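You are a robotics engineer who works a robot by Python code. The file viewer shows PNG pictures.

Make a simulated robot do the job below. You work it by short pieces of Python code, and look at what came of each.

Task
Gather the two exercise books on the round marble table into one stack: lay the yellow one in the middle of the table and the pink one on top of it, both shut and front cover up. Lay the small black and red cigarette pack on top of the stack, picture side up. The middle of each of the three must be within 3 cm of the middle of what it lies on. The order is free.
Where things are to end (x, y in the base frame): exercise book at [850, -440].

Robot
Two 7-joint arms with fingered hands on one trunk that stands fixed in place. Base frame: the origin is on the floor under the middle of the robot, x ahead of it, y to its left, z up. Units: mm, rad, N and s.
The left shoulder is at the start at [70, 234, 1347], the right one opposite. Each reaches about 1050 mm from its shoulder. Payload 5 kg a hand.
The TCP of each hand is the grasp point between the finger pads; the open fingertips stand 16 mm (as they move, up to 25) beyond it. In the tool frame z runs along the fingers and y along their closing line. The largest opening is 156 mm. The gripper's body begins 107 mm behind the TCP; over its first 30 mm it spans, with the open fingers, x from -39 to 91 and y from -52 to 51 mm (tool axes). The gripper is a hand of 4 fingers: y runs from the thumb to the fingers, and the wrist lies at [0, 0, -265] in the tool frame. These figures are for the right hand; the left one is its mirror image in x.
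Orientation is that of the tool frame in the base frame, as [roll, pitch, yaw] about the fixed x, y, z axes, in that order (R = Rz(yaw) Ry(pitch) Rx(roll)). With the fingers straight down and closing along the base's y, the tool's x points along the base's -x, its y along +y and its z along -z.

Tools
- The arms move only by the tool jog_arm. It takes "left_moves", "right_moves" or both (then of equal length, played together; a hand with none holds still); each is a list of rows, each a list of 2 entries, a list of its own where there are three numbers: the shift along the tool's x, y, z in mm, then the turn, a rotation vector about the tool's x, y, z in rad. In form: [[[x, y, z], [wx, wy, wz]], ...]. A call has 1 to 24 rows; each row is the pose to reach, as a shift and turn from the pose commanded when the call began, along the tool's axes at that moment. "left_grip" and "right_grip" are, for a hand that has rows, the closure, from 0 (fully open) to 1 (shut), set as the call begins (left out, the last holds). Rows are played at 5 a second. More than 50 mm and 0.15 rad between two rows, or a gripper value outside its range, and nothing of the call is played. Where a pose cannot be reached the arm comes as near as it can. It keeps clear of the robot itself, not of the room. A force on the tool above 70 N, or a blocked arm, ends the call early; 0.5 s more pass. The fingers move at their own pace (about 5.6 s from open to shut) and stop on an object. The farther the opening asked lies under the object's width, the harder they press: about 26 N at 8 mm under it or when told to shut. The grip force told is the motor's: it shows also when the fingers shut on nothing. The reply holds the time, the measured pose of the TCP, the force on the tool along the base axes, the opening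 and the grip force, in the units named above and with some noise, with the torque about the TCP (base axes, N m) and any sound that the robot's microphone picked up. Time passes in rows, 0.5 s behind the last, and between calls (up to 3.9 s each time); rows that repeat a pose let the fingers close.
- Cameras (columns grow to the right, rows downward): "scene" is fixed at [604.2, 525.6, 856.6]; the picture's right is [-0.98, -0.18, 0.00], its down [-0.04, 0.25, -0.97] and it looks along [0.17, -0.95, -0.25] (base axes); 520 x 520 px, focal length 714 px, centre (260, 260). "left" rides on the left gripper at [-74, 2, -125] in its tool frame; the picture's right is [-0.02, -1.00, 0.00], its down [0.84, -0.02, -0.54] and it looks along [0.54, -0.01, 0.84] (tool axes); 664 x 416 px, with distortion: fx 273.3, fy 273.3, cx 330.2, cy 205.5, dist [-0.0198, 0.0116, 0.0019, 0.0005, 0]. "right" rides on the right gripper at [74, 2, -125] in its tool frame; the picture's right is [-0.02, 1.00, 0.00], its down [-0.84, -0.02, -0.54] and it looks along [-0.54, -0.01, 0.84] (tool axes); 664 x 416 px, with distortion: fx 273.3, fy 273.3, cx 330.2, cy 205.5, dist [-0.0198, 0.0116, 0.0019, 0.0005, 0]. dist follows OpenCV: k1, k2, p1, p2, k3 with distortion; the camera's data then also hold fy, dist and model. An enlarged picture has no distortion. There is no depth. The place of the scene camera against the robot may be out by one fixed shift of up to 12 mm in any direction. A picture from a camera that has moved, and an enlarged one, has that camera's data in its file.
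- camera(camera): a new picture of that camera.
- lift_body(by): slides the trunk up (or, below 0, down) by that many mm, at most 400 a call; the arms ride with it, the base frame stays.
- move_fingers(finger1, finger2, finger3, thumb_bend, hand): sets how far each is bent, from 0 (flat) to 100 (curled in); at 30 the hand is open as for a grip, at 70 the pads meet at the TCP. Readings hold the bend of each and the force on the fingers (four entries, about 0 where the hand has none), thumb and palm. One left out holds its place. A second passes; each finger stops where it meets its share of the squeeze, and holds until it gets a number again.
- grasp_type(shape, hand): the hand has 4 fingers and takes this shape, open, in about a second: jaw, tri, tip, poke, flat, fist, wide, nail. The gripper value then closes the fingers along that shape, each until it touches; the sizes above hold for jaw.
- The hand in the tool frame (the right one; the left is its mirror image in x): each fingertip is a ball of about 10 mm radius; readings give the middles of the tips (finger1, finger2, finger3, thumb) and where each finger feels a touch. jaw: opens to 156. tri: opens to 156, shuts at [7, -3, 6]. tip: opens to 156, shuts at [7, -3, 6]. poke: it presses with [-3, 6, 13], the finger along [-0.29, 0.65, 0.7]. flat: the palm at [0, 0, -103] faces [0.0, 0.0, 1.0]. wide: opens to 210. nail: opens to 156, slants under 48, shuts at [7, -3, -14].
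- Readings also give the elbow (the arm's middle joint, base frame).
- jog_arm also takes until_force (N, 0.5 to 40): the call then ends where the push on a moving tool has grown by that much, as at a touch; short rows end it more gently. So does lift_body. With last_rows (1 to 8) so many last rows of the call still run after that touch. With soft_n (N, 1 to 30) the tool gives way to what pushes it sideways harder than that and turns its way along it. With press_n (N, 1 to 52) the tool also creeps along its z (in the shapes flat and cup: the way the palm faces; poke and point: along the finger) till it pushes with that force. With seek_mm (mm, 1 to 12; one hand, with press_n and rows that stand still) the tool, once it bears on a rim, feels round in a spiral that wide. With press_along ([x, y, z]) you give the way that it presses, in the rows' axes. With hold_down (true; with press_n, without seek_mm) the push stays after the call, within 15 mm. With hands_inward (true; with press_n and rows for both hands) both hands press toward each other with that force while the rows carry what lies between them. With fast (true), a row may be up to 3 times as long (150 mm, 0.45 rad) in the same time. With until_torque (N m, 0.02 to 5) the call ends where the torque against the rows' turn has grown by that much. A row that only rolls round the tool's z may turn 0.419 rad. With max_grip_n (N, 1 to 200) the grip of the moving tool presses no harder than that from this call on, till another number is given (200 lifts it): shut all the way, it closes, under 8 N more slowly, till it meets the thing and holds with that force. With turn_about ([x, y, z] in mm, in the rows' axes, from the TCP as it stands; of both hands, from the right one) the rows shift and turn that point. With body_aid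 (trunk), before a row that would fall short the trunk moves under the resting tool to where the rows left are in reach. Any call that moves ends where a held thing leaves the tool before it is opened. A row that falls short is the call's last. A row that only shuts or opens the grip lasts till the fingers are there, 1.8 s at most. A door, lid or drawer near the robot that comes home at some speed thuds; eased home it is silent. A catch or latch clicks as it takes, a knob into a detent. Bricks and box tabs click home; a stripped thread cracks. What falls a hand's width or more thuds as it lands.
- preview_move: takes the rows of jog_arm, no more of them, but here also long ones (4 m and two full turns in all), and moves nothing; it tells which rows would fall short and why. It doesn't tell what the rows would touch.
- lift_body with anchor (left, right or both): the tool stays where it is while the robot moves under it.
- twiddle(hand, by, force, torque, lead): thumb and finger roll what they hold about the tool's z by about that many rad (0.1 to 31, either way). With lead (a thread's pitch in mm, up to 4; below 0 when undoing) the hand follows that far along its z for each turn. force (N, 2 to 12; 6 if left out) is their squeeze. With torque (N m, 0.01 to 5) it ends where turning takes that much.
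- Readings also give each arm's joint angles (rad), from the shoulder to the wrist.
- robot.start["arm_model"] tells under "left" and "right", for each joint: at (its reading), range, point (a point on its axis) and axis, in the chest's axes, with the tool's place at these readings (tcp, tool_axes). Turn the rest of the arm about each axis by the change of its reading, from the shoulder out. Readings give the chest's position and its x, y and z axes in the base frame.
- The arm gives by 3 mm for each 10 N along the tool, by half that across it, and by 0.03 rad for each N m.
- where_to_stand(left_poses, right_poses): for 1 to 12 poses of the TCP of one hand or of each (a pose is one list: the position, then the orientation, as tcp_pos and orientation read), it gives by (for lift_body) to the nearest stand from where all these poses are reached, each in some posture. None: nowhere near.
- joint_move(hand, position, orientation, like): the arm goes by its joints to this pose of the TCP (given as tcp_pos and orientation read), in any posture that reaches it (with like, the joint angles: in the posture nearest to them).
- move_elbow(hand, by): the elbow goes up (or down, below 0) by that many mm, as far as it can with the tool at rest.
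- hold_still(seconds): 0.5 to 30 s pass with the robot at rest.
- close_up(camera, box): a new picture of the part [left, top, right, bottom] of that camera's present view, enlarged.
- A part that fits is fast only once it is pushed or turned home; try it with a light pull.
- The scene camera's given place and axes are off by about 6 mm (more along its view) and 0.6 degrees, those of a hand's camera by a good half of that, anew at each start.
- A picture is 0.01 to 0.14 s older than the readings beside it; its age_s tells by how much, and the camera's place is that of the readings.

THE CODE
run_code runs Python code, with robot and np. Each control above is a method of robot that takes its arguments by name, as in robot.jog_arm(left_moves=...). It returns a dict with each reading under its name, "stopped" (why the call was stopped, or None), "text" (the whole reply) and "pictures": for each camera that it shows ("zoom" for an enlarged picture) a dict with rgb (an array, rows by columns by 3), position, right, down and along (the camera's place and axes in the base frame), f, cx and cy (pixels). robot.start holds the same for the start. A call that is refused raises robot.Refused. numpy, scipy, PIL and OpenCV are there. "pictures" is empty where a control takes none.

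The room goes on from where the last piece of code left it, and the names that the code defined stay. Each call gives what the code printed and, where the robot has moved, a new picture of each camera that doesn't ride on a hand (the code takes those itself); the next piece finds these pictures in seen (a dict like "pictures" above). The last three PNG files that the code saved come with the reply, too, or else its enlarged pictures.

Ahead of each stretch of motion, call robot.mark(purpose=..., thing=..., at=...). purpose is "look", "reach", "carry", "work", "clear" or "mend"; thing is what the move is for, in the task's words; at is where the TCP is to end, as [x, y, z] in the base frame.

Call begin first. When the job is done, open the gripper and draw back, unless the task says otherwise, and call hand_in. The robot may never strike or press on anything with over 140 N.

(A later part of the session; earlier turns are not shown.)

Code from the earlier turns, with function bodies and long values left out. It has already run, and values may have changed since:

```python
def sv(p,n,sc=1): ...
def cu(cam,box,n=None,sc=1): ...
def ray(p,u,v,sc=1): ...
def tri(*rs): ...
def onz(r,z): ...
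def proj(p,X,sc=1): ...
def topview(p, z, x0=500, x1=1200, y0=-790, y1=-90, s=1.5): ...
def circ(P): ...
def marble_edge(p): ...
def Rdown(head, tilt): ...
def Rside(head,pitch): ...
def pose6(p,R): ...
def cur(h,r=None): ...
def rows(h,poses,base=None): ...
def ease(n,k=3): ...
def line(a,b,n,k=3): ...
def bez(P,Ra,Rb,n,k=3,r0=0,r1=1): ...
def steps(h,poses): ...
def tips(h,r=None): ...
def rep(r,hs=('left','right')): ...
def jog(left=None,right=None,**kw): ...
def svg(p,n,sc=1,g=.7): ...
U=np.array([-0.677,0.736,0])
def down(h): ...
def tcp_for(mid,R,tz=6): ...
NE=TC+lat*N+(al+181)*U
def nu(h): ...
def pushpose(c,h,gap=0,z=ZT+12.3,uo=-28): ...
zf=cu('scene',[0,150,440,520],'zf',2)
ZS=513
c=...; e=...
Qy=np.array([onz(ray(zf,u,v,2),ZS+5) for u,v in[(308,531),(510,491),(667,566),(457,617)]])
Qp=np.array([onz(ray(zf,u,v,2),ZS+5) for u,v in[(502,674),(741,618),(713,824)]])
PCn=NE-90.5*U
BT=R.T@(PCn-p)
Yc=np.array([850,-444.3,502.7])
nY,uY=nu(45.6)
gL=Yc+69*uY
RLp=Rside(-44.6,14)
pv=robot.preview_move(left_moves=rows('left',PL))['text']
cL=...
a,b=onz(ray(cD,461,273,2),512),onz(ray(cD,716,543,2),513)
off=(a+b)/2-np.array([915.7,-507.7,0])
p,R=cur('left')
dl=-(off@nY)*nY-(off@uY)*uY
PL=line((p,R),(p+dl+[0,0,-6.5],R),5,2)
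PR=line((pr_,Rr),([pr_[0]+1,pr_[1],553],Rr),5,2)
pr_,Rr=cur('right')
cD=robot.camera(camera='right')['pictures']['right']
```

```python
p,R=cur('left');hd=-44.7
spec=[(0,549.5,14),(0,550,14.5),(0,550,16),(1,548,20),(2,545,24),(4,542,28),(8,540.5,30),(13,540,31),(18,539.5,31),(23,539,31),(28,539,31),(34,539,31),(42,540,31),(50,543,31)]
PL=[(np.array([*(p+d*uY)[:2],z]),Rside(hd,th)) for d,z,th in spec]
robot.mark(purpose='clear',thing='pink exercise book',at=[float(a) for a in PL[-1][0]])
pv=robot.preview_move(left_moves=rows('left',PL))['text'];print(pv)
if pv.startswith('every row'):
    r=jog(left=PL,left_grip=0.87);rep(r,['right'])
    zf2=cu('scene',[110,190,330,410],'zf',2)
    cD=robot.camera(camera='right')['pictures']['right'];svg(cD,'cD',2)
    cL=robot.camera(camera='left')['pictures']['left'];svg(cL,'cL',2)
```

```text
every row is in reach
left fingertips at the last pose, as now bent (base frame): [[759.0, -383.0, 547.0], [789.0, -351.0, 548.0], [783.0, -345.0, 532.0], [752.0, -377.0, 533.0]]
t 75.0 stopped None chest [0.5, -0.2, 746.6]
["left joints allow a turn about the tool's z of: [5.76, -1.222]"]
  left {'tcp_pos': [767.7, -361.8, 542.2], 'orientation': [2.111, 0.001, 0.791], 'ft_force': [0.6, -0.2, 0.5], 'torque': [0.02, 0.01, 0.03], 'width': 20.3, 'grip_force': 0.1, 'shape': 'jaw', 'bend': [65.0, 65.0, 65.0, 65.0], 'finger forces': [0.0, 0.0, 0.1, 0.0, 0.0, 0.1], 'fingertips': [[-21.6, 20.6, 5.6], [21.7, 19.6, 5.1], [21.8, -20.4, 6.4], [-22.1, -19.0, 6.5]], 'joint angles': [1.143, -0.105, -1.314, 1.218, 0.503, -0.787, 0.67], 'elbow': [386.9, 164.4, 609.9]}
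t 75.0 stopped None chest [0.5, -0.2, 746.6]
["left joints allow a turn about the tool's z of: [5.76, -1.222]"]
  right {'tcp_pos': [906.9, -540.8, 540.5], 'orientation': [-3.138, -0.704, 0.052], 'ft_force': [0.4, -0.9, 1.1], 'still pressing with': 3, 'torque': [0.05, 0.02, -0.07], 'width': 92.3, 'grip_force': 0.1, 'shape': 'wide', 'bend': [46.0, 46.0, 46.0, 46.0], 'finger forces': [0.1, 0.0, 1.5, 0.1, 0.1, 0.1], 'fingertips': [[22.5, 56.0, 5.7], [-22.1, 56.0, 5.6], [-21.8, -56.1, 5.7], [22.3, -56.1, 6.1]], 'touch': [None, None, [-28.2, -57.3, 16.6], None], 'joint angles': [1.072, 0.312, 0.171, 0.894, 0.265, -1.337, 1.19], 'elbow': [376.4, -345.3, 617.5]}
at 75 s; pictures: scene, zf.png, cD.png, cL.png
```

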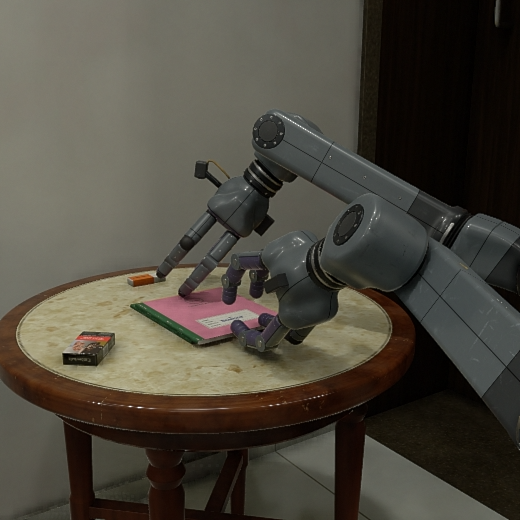

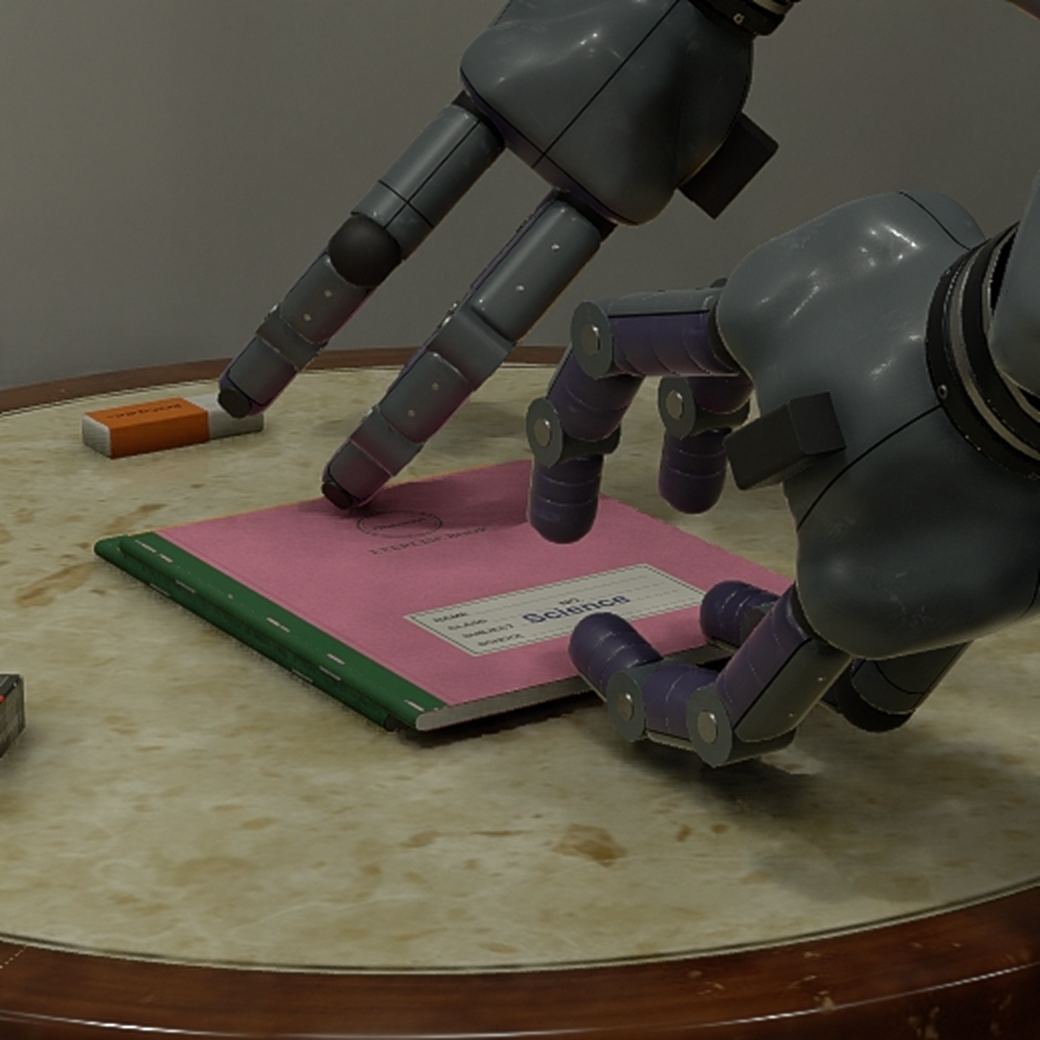

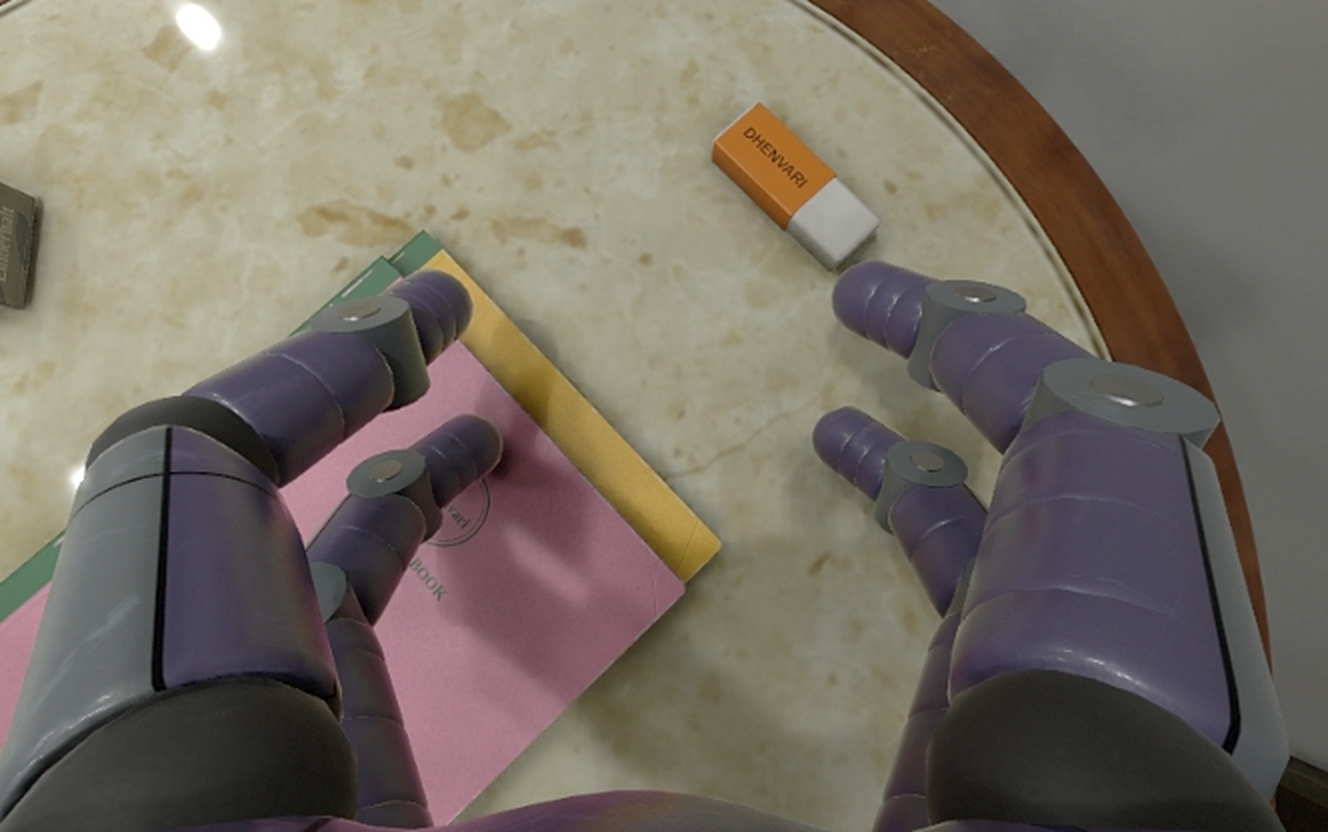

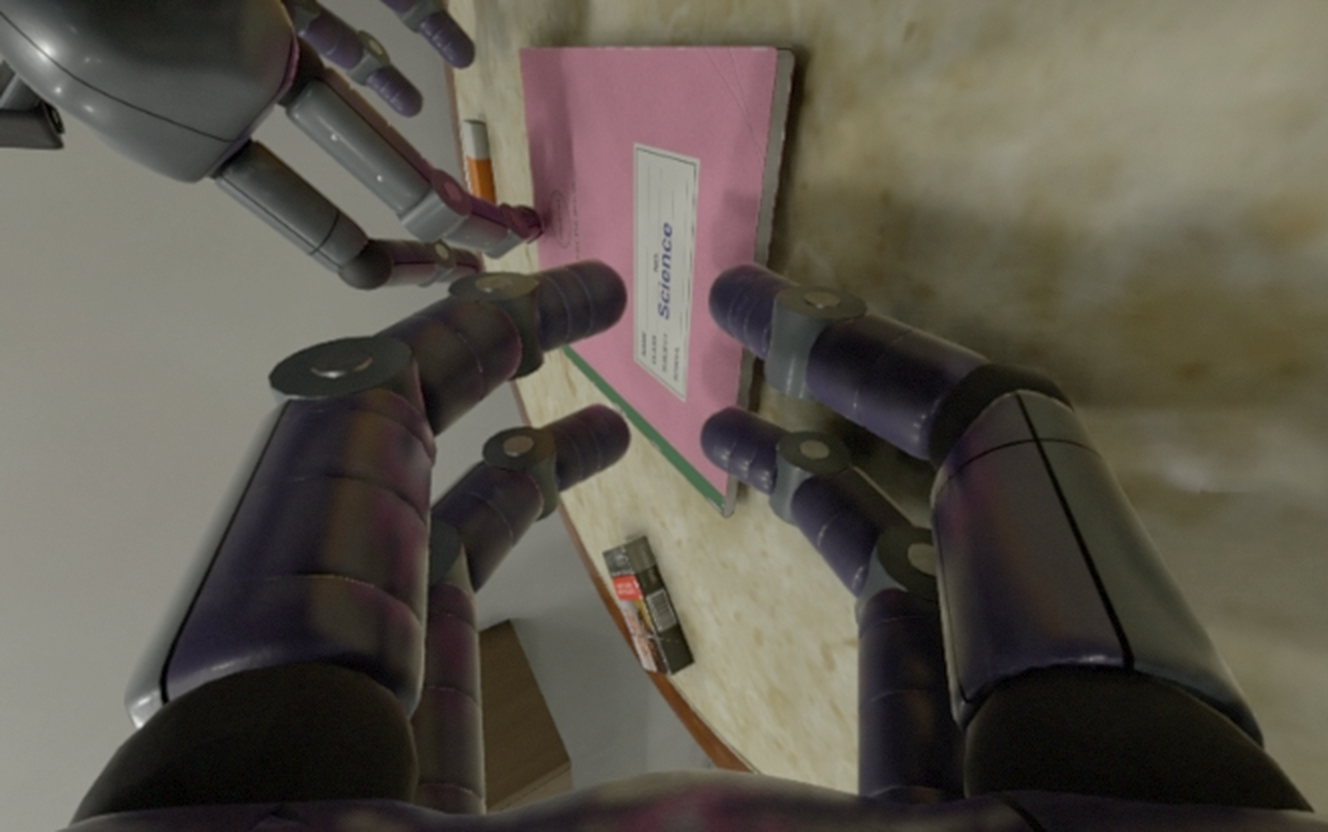

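```python
ya,yb=onz(ray(cD,424,229,2),502),onz(ray(cD,722,546,2),502.7);pa,pb=onz(ray(cD,383,255,2),507.3),onz(ray(cD,686,590,2),508)
print('yellow far',(ya+yb)/2,'pink far',(pa+pb)/2,'offset',(pa+pb-ya-yb)/2,np.linalg.norm(((pa+pb-ya-yb)/2)[:2]))
PKc=(pa+pb)/2+90.5*uY;print('pink centre',PKc)
KC=np.array([955.5,-272,0]);RK=Rdown(3.3,40)
g=tcp_for([KC[0],KC[1],545],RK)
robot.mark(purpose='reach',thing='cigarette pack',at=[float(g[0]),float(g[1]),530.])
p,R=cur('right');PR=bez([p,p+[0,0,60],g+[-10,-40,35],g],R,RK,13,3)
p,R=cur('left');PL=bez([p,p+40*uY+[0,0,50],[600,-120,620]],R,R,10,3);PL+=[PL[-1]]*3
print(steps('left',PL),steps('right',PR))
pv=robot.preview_move(left_moves=rows('left',PL),right_moves=rows('right',PR))['text'];print(pv)
if pv.startswith('every row'):
    r=jog(PL,PR,left_grip=0.0);print(tips('right'))
    cD=robot.camera(camera='right')['pictures']['right'];svg(cD,'cD',2)
```

```text
yellow far [ 916.5 -508.3  502.4] pink far [ 903.9 -497.3  507.6] offset [-12.6  11.    5.3] 16.732176812135986
pink centre [ 839.2 -434.   507.6]
(np.float64(38.6), 0.0) (np.float64(27.1), 0.001)
every row is in reach
left fingertips at the last pose, as now bent (base frame): [[595.0, -146.0, 634.0], [626.0, -114.0, 634.0], [612.0, -100.0, 600.0], [581.0, -132.0, 601.0]]
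right fingertips at the last pose, as now bent (base frame): [[993.0, -325.0, 572.0], [959.0, -327.0, 543.0], [953.0, -215.0, 543.0], [986.0, -213.0, 571.0]]
t 78.1 stopped stopped in row 13 (left hand): the arm was blocked (arm near the other arm); the commanded pose is now the measured one chest [0.5, 0.1, 746.6]
["left joints allow a turn about the tool's z of: [0.0, -1.222]", "right joints allow a turn about the tool's z of: [0.0, -5.061]", 'stops so far: 1', 'stopped in row 13 (left hand): the arm was blocked (arm near the other arm); the commanded pose is now the measured one']
  left {'tcp_pos': [599.5, -119.7, 619.5], 'orientation': [2.111, 0.002, 0.791], 'ft_force': [-0.6, 0.2, 0.9], 'torque': [0.02, 0.0, 0.0], 'width': 154.1, 'grip_force': 0.1, 'shape': 'jaw', 'bend': [30.0, 30.0, 30.0, 30.0], 'finger forces': [0.1, 0.1, 0.0, 0.0, 0.1, 0.0], 'fingertips': [[-22.1, 86.7, 6.4], [21.9, 87.0, 6.2], [21.9, -87.7, 6.2], [-22.7, -88.5, 6.0]], 'joint angles': [0.962, 0.648, -1.136, 2.304, 0.555, -1.11, 0.759], 'elbow': [321.7, 423.3, 585.5]}
  right {'tcp_pos': [968.3, -280.3, 568.1], 'orientation': [-3.141, -0.695, 0.051], 'ft_force': [-0.1, -0.2, -0.5], 'torque': [-0.02, -0.01, -0.04], 'width': 92.3, 'grip_force': 0.0, 'shape': 'wide', 'bend': [46.0, 46.0, 46.0, 46.0], 'finger forces': [0.0, 0.1, 0.0, 0.1, 0.1, 0.0], 'fingertips': [[22.5, 56.0, 5.7], [-22.1, 56.0, 5.6], [-21.8, -56.1, 5.7], [22.3, -56.1, 6.1]], 'joint angles': [1.112, -0.002, -0.031, 0.906, 0.047, -1.321, 1.55], 'elbow': [400.6, -231.6, 620.6]}
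[[ 992.1 -335.2  578.1]
 [ 957.8 -336.9  549.6]
 [ 952.3 -224.9  549.8]
 [ 986.4 -223.2  577.7]]
at 78 s; pictures: scene, cD.png
```

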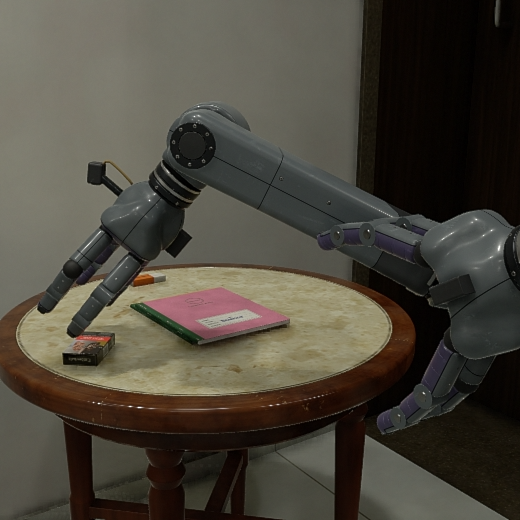

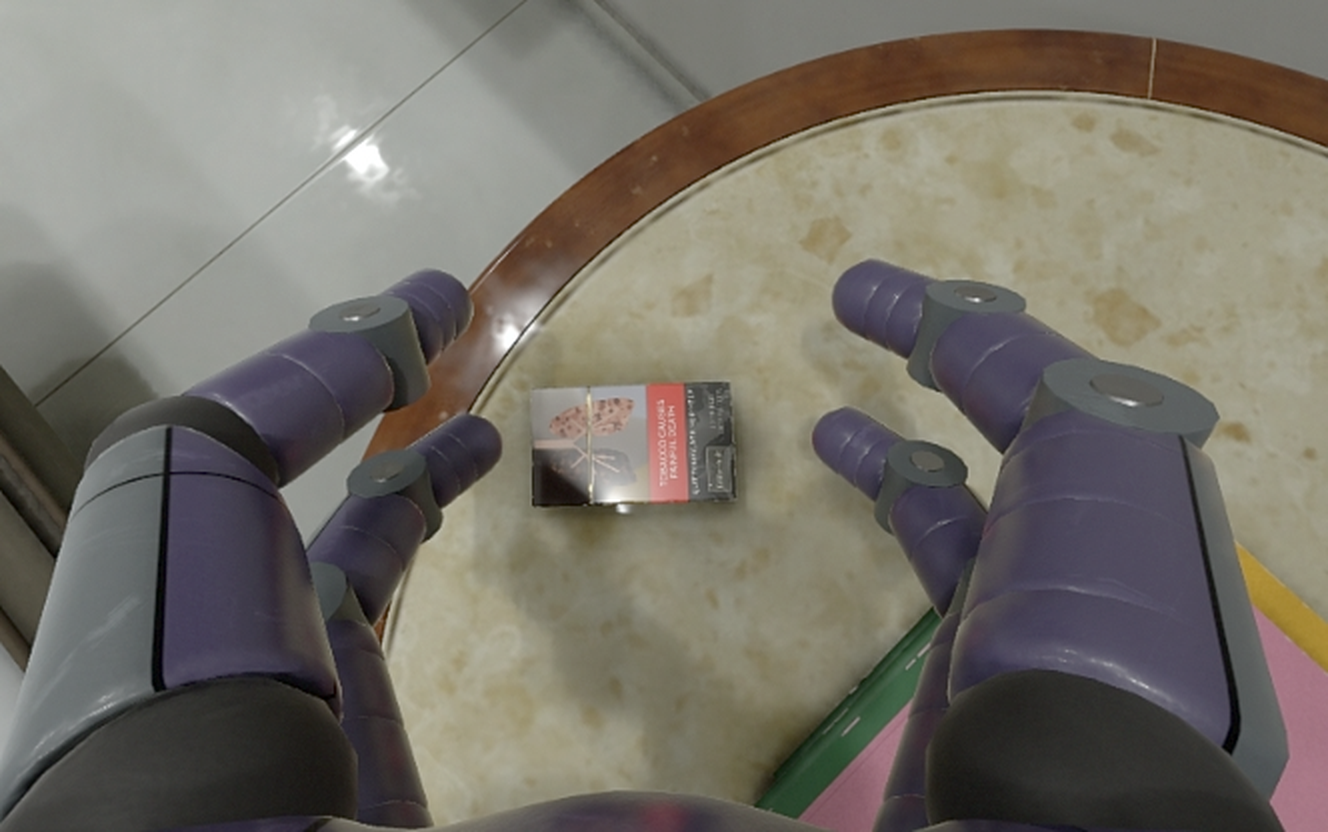

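```python
Q=np.array([onz(ray(cD,*uv,2),514.5) for uv in[(531,388),(730,381),(737,499),(532,506)]]);KC=Q.mean(0);print(Q,KC,np.linalg.norm(Q-np.roll(Q,1,0),axis=1))
ax=(Q[0]+Q[3]-Q[1]-Q[2]);hk=np.degrees(np.arctan2(ax[1],ax[0]))-90;print(hk)
print('tips px',[proj(cD,t,2) for t in tips('right')])
robot.mark(purpose='clear',thing='left hand, away from the table',at=[595,-35,625])
p,R=cur('left');r=jog(left=line((p,R),([595,-35,625],R),5,2))
if r['stopped'] is None:
    RK=Rdown(hk,40);g=tcp_for([KC[0],KC[1],517],RK)
    robot.mark(purpose='reach',thing='cigarette pack',at=[float(g[0]),float(g[1]),530.])
    p,R=cur('right');r=jog(right=bez([p,g+[0,0,22],g],R,RK,5,2));print(tips('right'))
    cD=robot.camera(camera='right')['pictures']['right'];svg(cD,'cD',2)
    zf2=cu('scene',[30,270,150,390],'zf',1.5)
```

```text
[[ 974.7 -233.   514.5]
 [ 979.4 -305.4  514.5]
 [ 937.2 -308.6  514.5]
 [ 932.3 -235.9  514.5]] [ 955.9 -270.7  514.5] [42.5 72.6 42.4 72.8]
3.771838192866639
tips px [array([877.9, 291. ]), array([849.2, 436.2]), array([469.7, 442.8]), array([433.3, 301.8])]
t 79.6 stopped None chest [0.5, 0.0, 746.6]
["left joints allow a turn about the tool's z of: [4.712, -3.142]", 'stops so far: 1']
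  left {'tcp_pos': [592.3, -34.8, 624.4], 'orientation': [2.11, 0.002, 0.789], 'ft_force': [0.1, 0.0, -0.5], 'torque': [-0.03, -0.04, -0.05], 'width': 154.1, 'grip_force': 0.0, 'shape': 'jaw', 'bend': [30.0, 30.0, 30.0, 30.0], 'finger forces': [0.0, 0.1, 0.0, 0.1, 0.0, 0.1], 'fingertips': [[-22.1, 86.7, 6.4], [21.9, 87.0, 6.2], [21.9, -87.7, 6.2], [-22.7, -88.5, 6.0]], 'joint angles': [0.883, 0.916, -1.0, 2.436, 0.709, -1.004, 0.674], 'elbow': [261.7, 494.5, 610.2]}
t 81.1 stopped None chest [0.4, 0.0, 746.6]
["right joints allow a turn about the tool's z of: [1.571, -5.061]", 'stops so far: 1']
  right {'tcp_pos': [967.3, -269.4, 536.0], 'orientation': [3.141, -0.695, 0.061], 'ft_force': [0.2, 0.0, 0.6], 'torque': [0.0, 0.02, -0.02], 'width': 92.3, 'grip_force': 0.1, 'shape': 'wide', 'bend': [46.0, 46.0, 46.0, 46.0], 'finger forces': [0.1, 0.0, 0.1, 0.1, 0.0, 0.0], 'fingertips': [[22.5, 56.0, 5.7], [-22.1, 56.0, 5.6], [-21.8, -56.1, 5.7], [22.3, -56.1, 6.1]], 'joint angles': [1.065, -0.014, -0.035, 0.909, 0.04, -1.278, 1.55], 'elbow': [393.8, -226.6, 606.6]}
[[ 991.6 -324.   546.1]
 [ 957.3 -326.1  517.6]
 [ 950.8 -214.2  517.6]
 [ 984.9 -212.1  545.6]]
at 81 s; pictures: scene, cD.png, zf.png
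```

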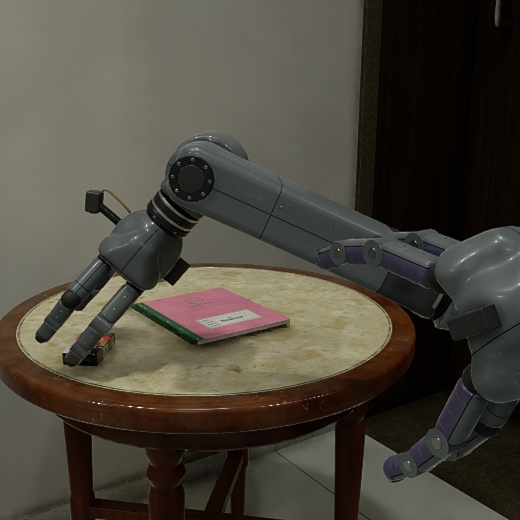

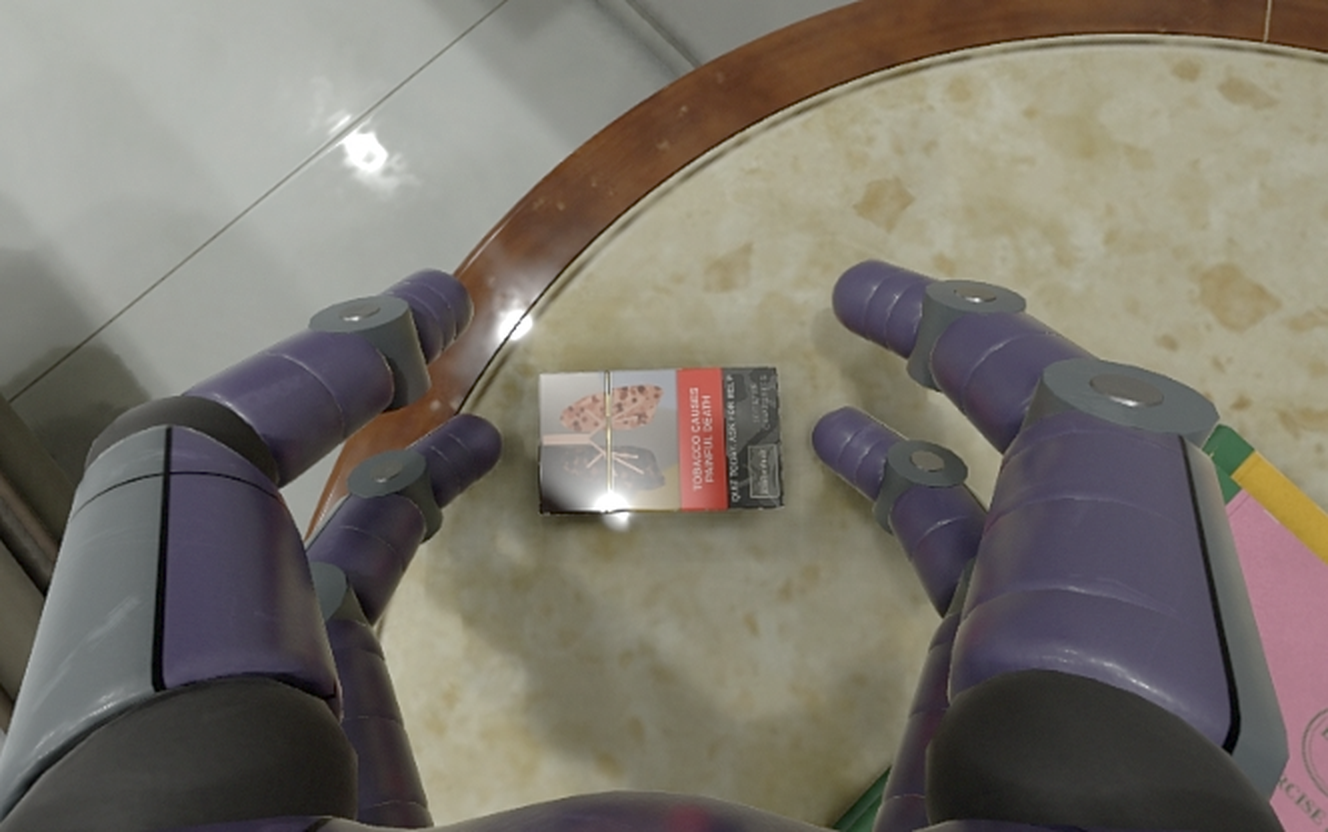

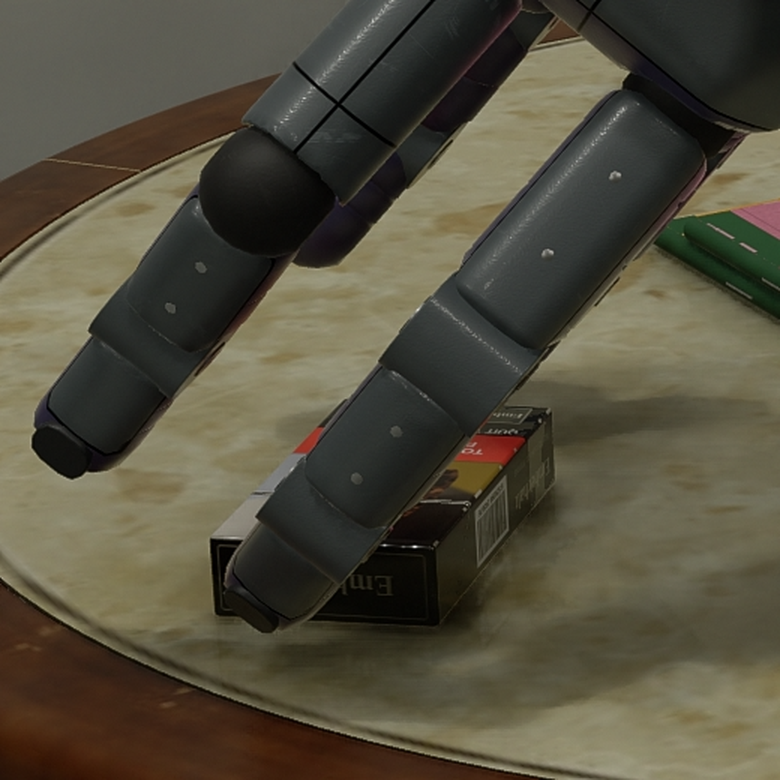

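```python
p,R=cur('right')
r=jog(right=line((p,R),(p+[0.3,-1,-10],R),4,1),until_force=1.5);print(tips('right'))
p,R=cur('right')
r=jog(right=[(p+[0,0,.7],R)]*7,right_grip=0.72,max_grip_n=8);print(tips('right'))
cD=robot.camera(camera='right')['pictures']['right'];svg(cD,'cD',2)
zf2=cu('scene',[30,270,150,390],'zf',1.5)
```

```text
t 82.6 stopped stopped in row 4 (right hand): the force on the tool changed by as much as was asked; the commanded pose now lies on the row's line, as far along as the tool got chest [0.3, 0.0, 746.6]
["right joints allow a turn about the tool's z of: [1.571, -5.061]", 'stops so far: 1', "stopped in row 4 (right hand): the force on the tool changed by as much as was asked; the commanded pose now lies on the row's line, as far along as the tool got"]
  right {'tcp_pos': [967.4, -270.1, 530.3], 'orientation': [3.14, -0.693, 0.063], 'ft_force': [-0.6, -0.1, 1.9], 'torque': [0.0, 0.04, 0.04], 'width': 93.0, 'grip_force': 0.2, 'shape': 'wide', 'bend': [46.0, 46.0, 46.0, 46.0], 'finger forces': [0.0, 0.7, 1.1, 0.0, 0.0, 0.1], 'fingertips': [[22.5, 56.0, 5.7], [-21.6, 57.0, 6.6], [-21.8, -56.1, 5.7], [22.3, -56.1, 6.1]], 'touch': [None, [-28.2, 58.0, 17.8], [-28.0, -57.2, 17.4], None], 'joint angles': [1.058, -0.014, -0.033, 0.904, 0.038, -1.267, 1.548], 'elbow': [392.5, -227.1, 601.2]}
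[[ 991.8 -324.7  540.4]
 [ 958.6 -327.8  511.5]
 [ 950.8 -214.9  511.9]
 [ 984.9 -212.8  539.8]]
t 85.3 stopped None chest [0.3, 0.0, 746.6]
["right joints allow a turn about the tool's z of: [1.571, -5.061]", 'stops so far: 1']
  right {'tcp_pos': [967.3, -269.9, 530.8], 'orientation': [-3.141, -0.693, 0.063], 'ft_force': [-0.2, 0.3, 1.3], 'mean force': [-0.15, -0.22, 1.1], 'torque': [-0.02, 0.0, 0.03], 'width': 61.4, 'grip_force': 0.0, 'shape': 'wide', 'bend': [55.0, 52.0, 52.0, 55.0], 'finger forces': [0.0, 10.8, 10.8, 0.0, 0.0, 0.0], 'fingertips': [[22.3, 39.1, 5.0], [-22.5, 44.2, 6.4], [-21.6, -44.9, 7.3], [22.1, -38.9, 5.9]], 'touch': [None, [-22.9, 37.7, 7.9], [-21.5, -39.0, 8.1], None], 'joint angles': [1.058, -0.014, -0.033, 0.906, 0.04, -1.267, 1.548], 'elbow': [392.5, -227.1, 601.2]}
[[ 990.1 -307.6  541.2]
 [ 956.9 -314.8  511.5]
 [ 952.5 -225.8  511.4]
 [ 985.6 -229.8  540.4]]
at 85 s; pictures: scene, cD.png, zf.png
```

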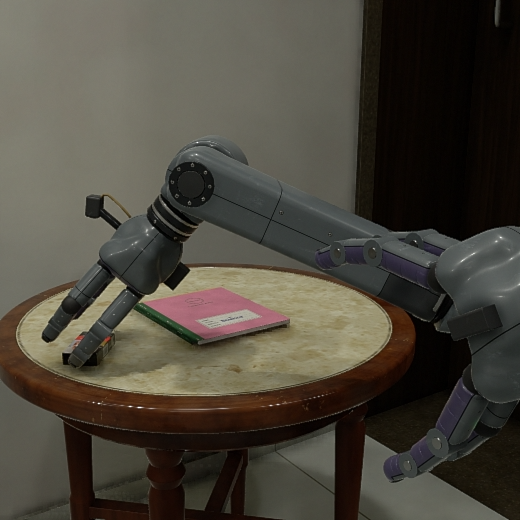

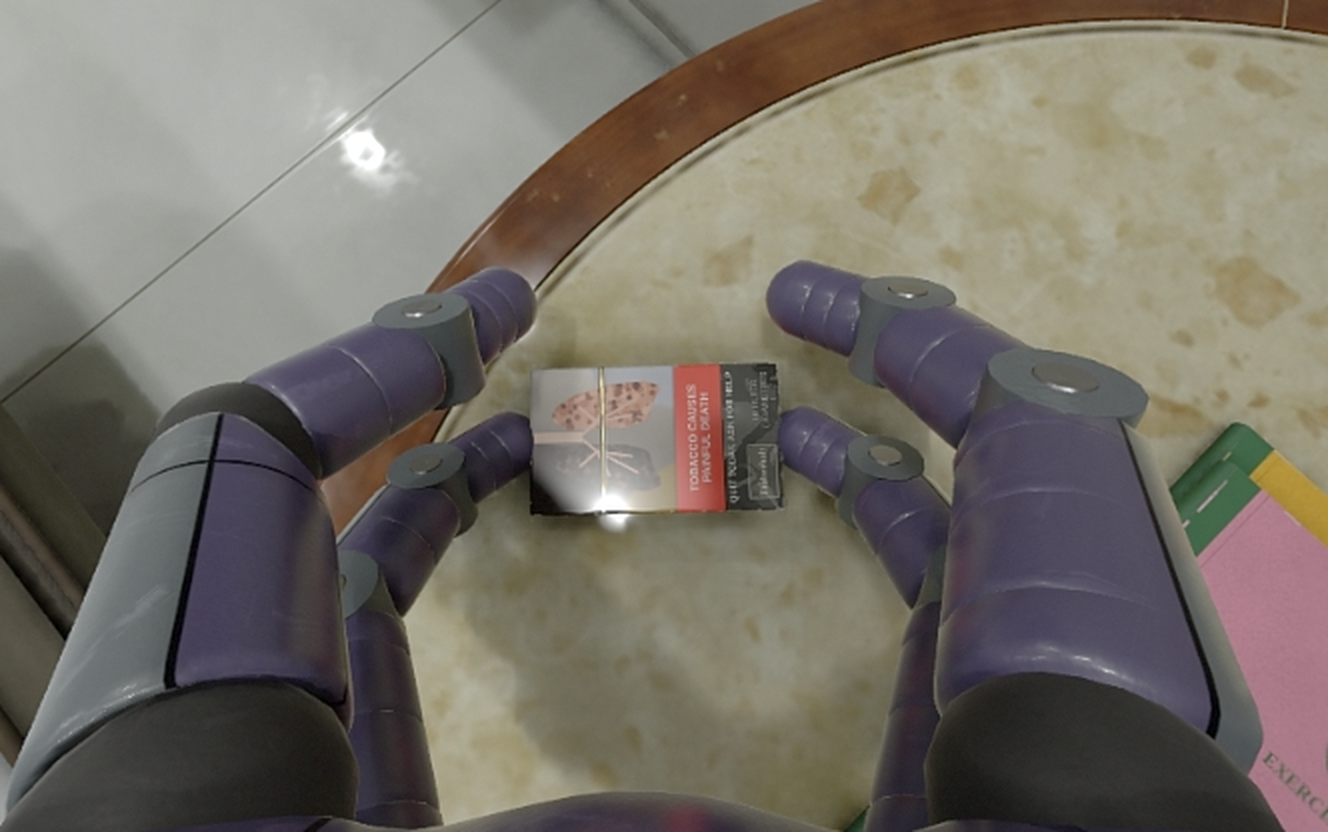

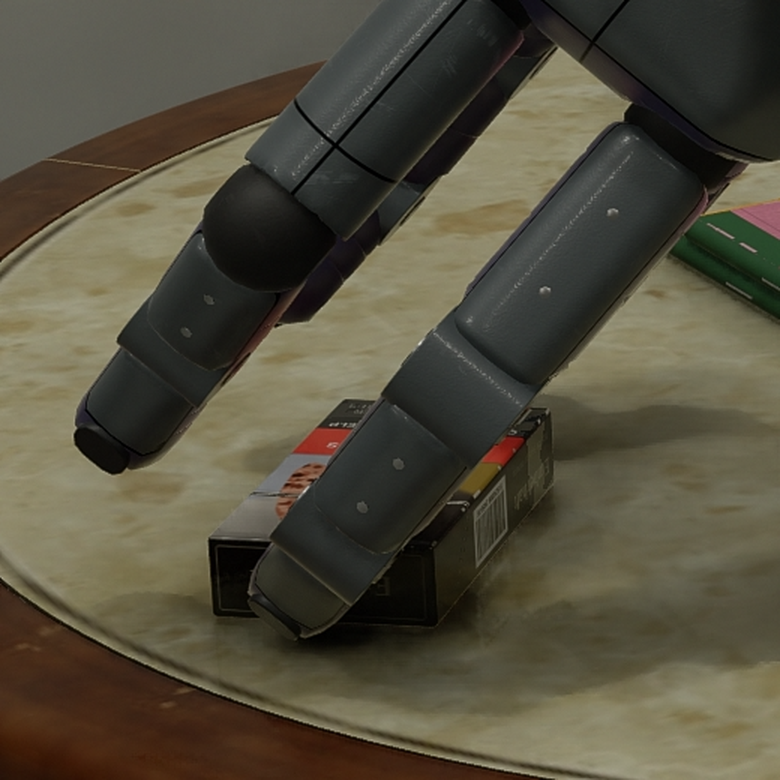

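```python
p,R=cur('right');g=tcp_for([840,-435,530],R)
robot.mark(purpose='carry',thing='cigarette pack',at=[float(g[0]),float(g[1]),541.])
PR=[(p+[0,0,6],R)]+bez([p+[0,0,6],p+[0,0,75],g+[0,0,55],g],R,R,12,3);print(steps('right',PR))
r=jog(right=PR);print(tips('right'))
cD=robot.camera(camera='right')['pictures']['right'];svg(cD,'cD',2)
zf2=cu('scene',[120,210,300,390],'zf',2)
```

```text
(np.float64(24.0), 0.0)
t 88.4 stopped None chest [0.4, 0.0, 746.6]
["right joints allow a turn about the tool's z of: [2.269, -4.887]", 'stops so far: 1']
  right {'tcp_pos': [854.9, -435.0, 547.4], 'orientation': [-3.141, -0.696, 0.06], 'ft_force': [-0.3, -0.4, 1.0], 'torque': [0.02, -0.03, 0.03], 'width': 61.0, 'grip_force': 0.0, 'shape': 'wide', 'bend': [55.0, 53.0, 53.0, 55.0], 'finger forces': [0.0, 24.5, 24.4, 0.0, 0.0, 0.0], 'fingertips': [[22.3, 39.1, 5.0], [-22.3, 42.9, 6.3], [-22.0, -42.5, 6.4], [22.1, -38.9, 5.9]], 'touch': [None, [-22.7, 37.1, 6.8], [-21.3, -36.6, 6.4], None], 'joint angles': [0.833, 0.127, 0.201, 1.37, 0.136, -1.539, 1.302], 'elbow': [347.0, -284.6, 535.9]}
[[ 877.5 -472.8  557.8]
 [ 844.4 -478.6  528.2]
 [ 839.6 -393.3  528.4]
 [ 873.3 -394.9  557.1]]
at 88 s; pictures: scene, cD.png, zf.png
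```

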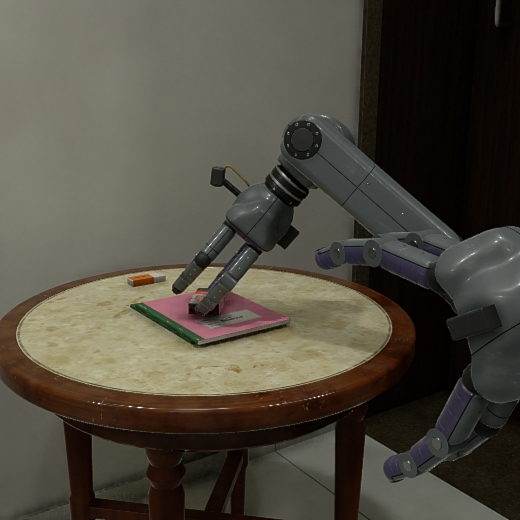

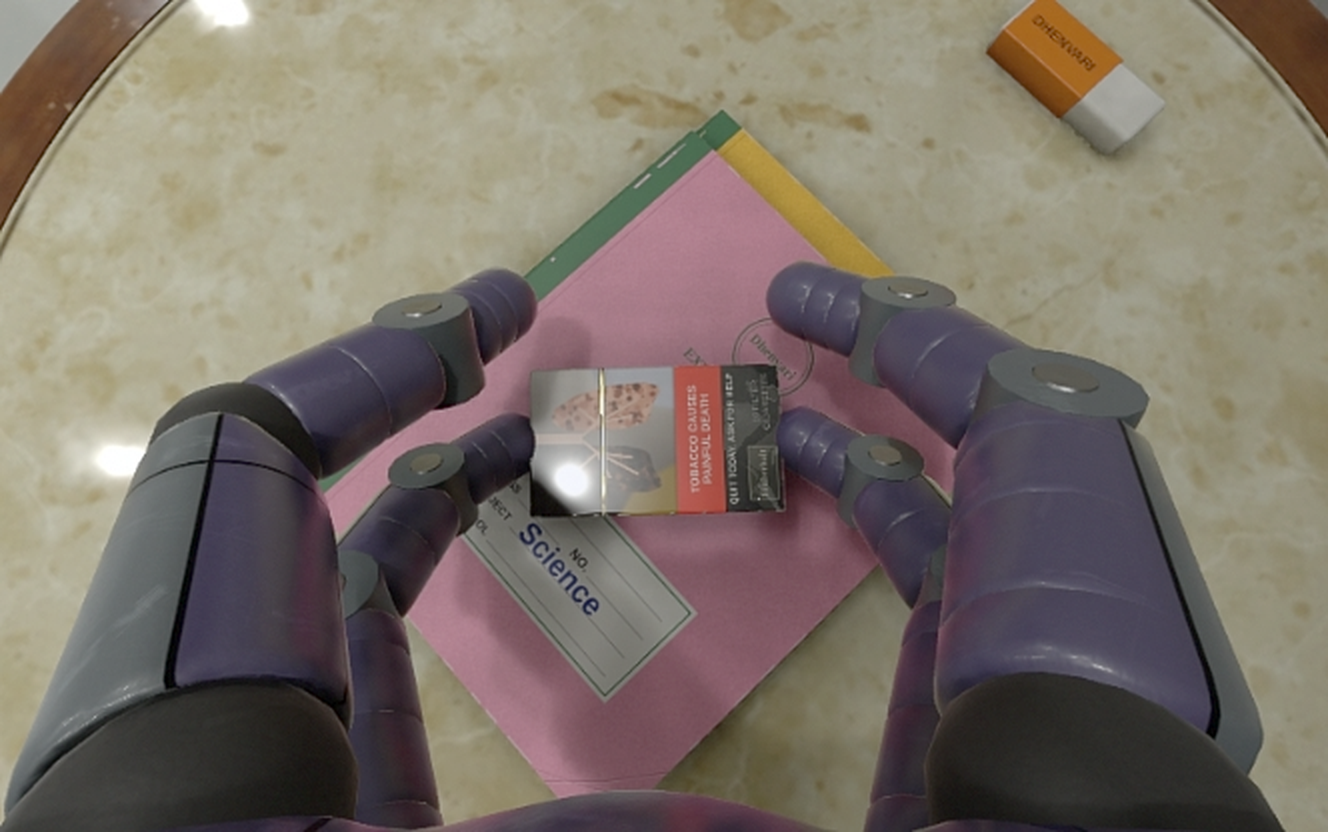

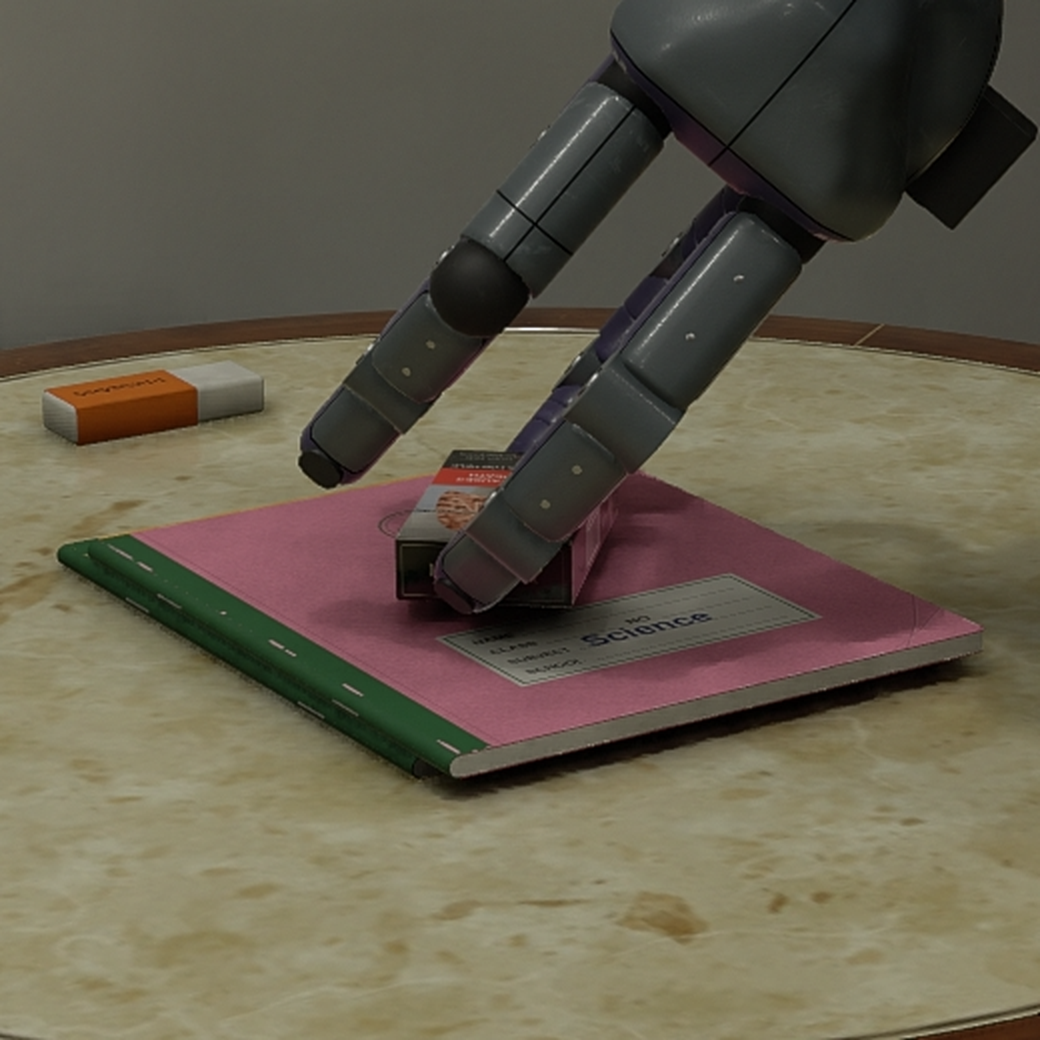

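```python
p,R=cur('right')
r=jog(right=line((p,R),(p+[0,0,-9],R),4,1),until_force=1.5);print(tips('right'))
p,R=cur('right');end=np.array([775,-470,680.])
robot.mark(purpose='clear',thing='cigarette pack',at=[float(a) for a in end])
r=jog(right=[(p+[0,0,.5],R)]*3,right_grip=0.52);print(tips('right'))
if max(r['right_finger forces'])<3 and r['right_width']>85:
    p,R=cur('right')
    PR=bez([p,p+[0,0,70],end],R,Rdown(0,50),9,3)
    pv=robot.preview_move(right_moves=rows('right',PR))['text'];print(pv)
    if pv.startswith('every row'): r=jog(right=PR,right_grip=0.2)
cD=robot.camera(camera='right')['pictures']['right'];svg(cD,'cD',2)
zf2=cu('scene',[120,210,300,390],'zf',2)
```

```text
t 89.8 stopped stopped in row 4 (right hand): the force on the tool changed by as much as was asked; the commanded pose now lies on the row's line, as far along as the tool got chest [0.4, 0.0, 746.6]
["right joints allow a turn about the tool's z of: [2.269, -4.887]", 'stops so far: 1', "stopped in row 4 (right hand): the force on the tool changed by as much as was asked; the commanded pose now lies on the row's line, as far along as the tool got"]
  right {'tcp_pos': [854.4, -434.8, 540.8], 'orientation': [-3.141, -0.696, 0.06], 'ft_force': [-0.2, 0.0, 0.3], 'torque': [0.02, 0.0, -0.02], 'width': 61.0, 'grip_force': 0.1, 'shape': 'wide', 'bend': [55.0, 53.0, 53.0, 55.0], 'finger forces': [0.0, 26.4, 26.4, 0.1, 0.1, 0.0], 'fingertips': [[22.3, 39.1, 5.0], [-22.3, 42.9, 6.3], [-21.6, -43.5, 6.3], [22.1, -38.9, 5.9]], 'touch': [None, [-22.2, 37.5, 6.6], [-22.3, -36.6, 7.6], None], 'joint angles': [0.822, 0.126, 0.202, 1.374, 0.134, -1.532, 1.3], 'elbow': [347.6, -289.3, 532.1]}
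[[ 877.  -472.6  551.2]
 [ 843.9 -478.4  521.6]
 [ 839.3 -392.1  522.1]
 [ 872.8 -394.7  550.5]]
t 92.1 stopped None chest [0.4, 0.0, 746.6]
["right joints allow a turn about the tool's z of: [2.269, -4.887]", 'stops so far: 1']
  right {'tcp_pos': [854.0, -433.4, 541.9], 'orientation': [-3.141, -0.696, 0.06], 'ft_force': [-0.2, 0.4, 0.2], 'mean force': [0.22, 0.41, -0.36], 'torque': [0.02, 0.0, -0.03], 'width': 99.5, 'grip_force': 0.1, 'shape': 'wide', 'bend': [44.0, 44.0, 44.0, 45.0], 'finger forces': [0.0, 0.1, 0.0, 0.0, 0.0, 0.1], 'fingertips': [[22.0, 60.0, 6.6], [-22.2, 60.2, 5.6], [-21.9, -59.3, 5.4], [21.9, -60.1, 6.3]], 'joint angles': [0.824, 0.126, 0.202, 1.374, 0.134, -1.534, 1.3], 'elbow': [348.5, -281.1, 533.1]}
[[ 878.7 -492.   550.9]
 [ 844.2 -494.3  523.3]
 [ 837.1 -375.   523.7]
 [ 871.2 -372.2  551.1]]
every row is in reach
right fingertips at the last pose, as now bent (base frame): [[794.0, -532.0, 692.0], [765.0, -532.0, 659.0], [764.0, -413.0, 659.0], [793.0, -412.0, 693.0]]
t 94.4 stopped None chest [0.5, 0.0, 746.6]
["right joints allow a turn about the tool's z of: [2.269, -5.061]", 'stops so far: 1']
  right {'tcp_pos': [775.2, -472.7, 683.3], 'orientation': [3.139, -0.871, 0.002], 'ft_force': [0.6, 0.3, 0.2], 'torque': [-0.02, -0.01, -0.02], 'width': 167.8, 'grip_force': 0.1, 'shape': 'wide', 'bend': [26.0, 26.0, 26.0, 23.0], 'finger forces': [0.1, 0.1, 0.0, 0.0, 0.0, 0.0], 'fingertips': [[22.4, 93.6, 3.1], [-21.9, 93.0, 3.2], [-22.1, -92.9, 2.6], [21.8, -92.9, 2.5]], 'joint angles': [0.831, 0.129, 0.297, 1.724, 0.138, -1.721, 1.295], 'elbow': [346.4, -287.5, 535.5]}
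at 94 s; pictures: scene, cD.png, zf.png
```

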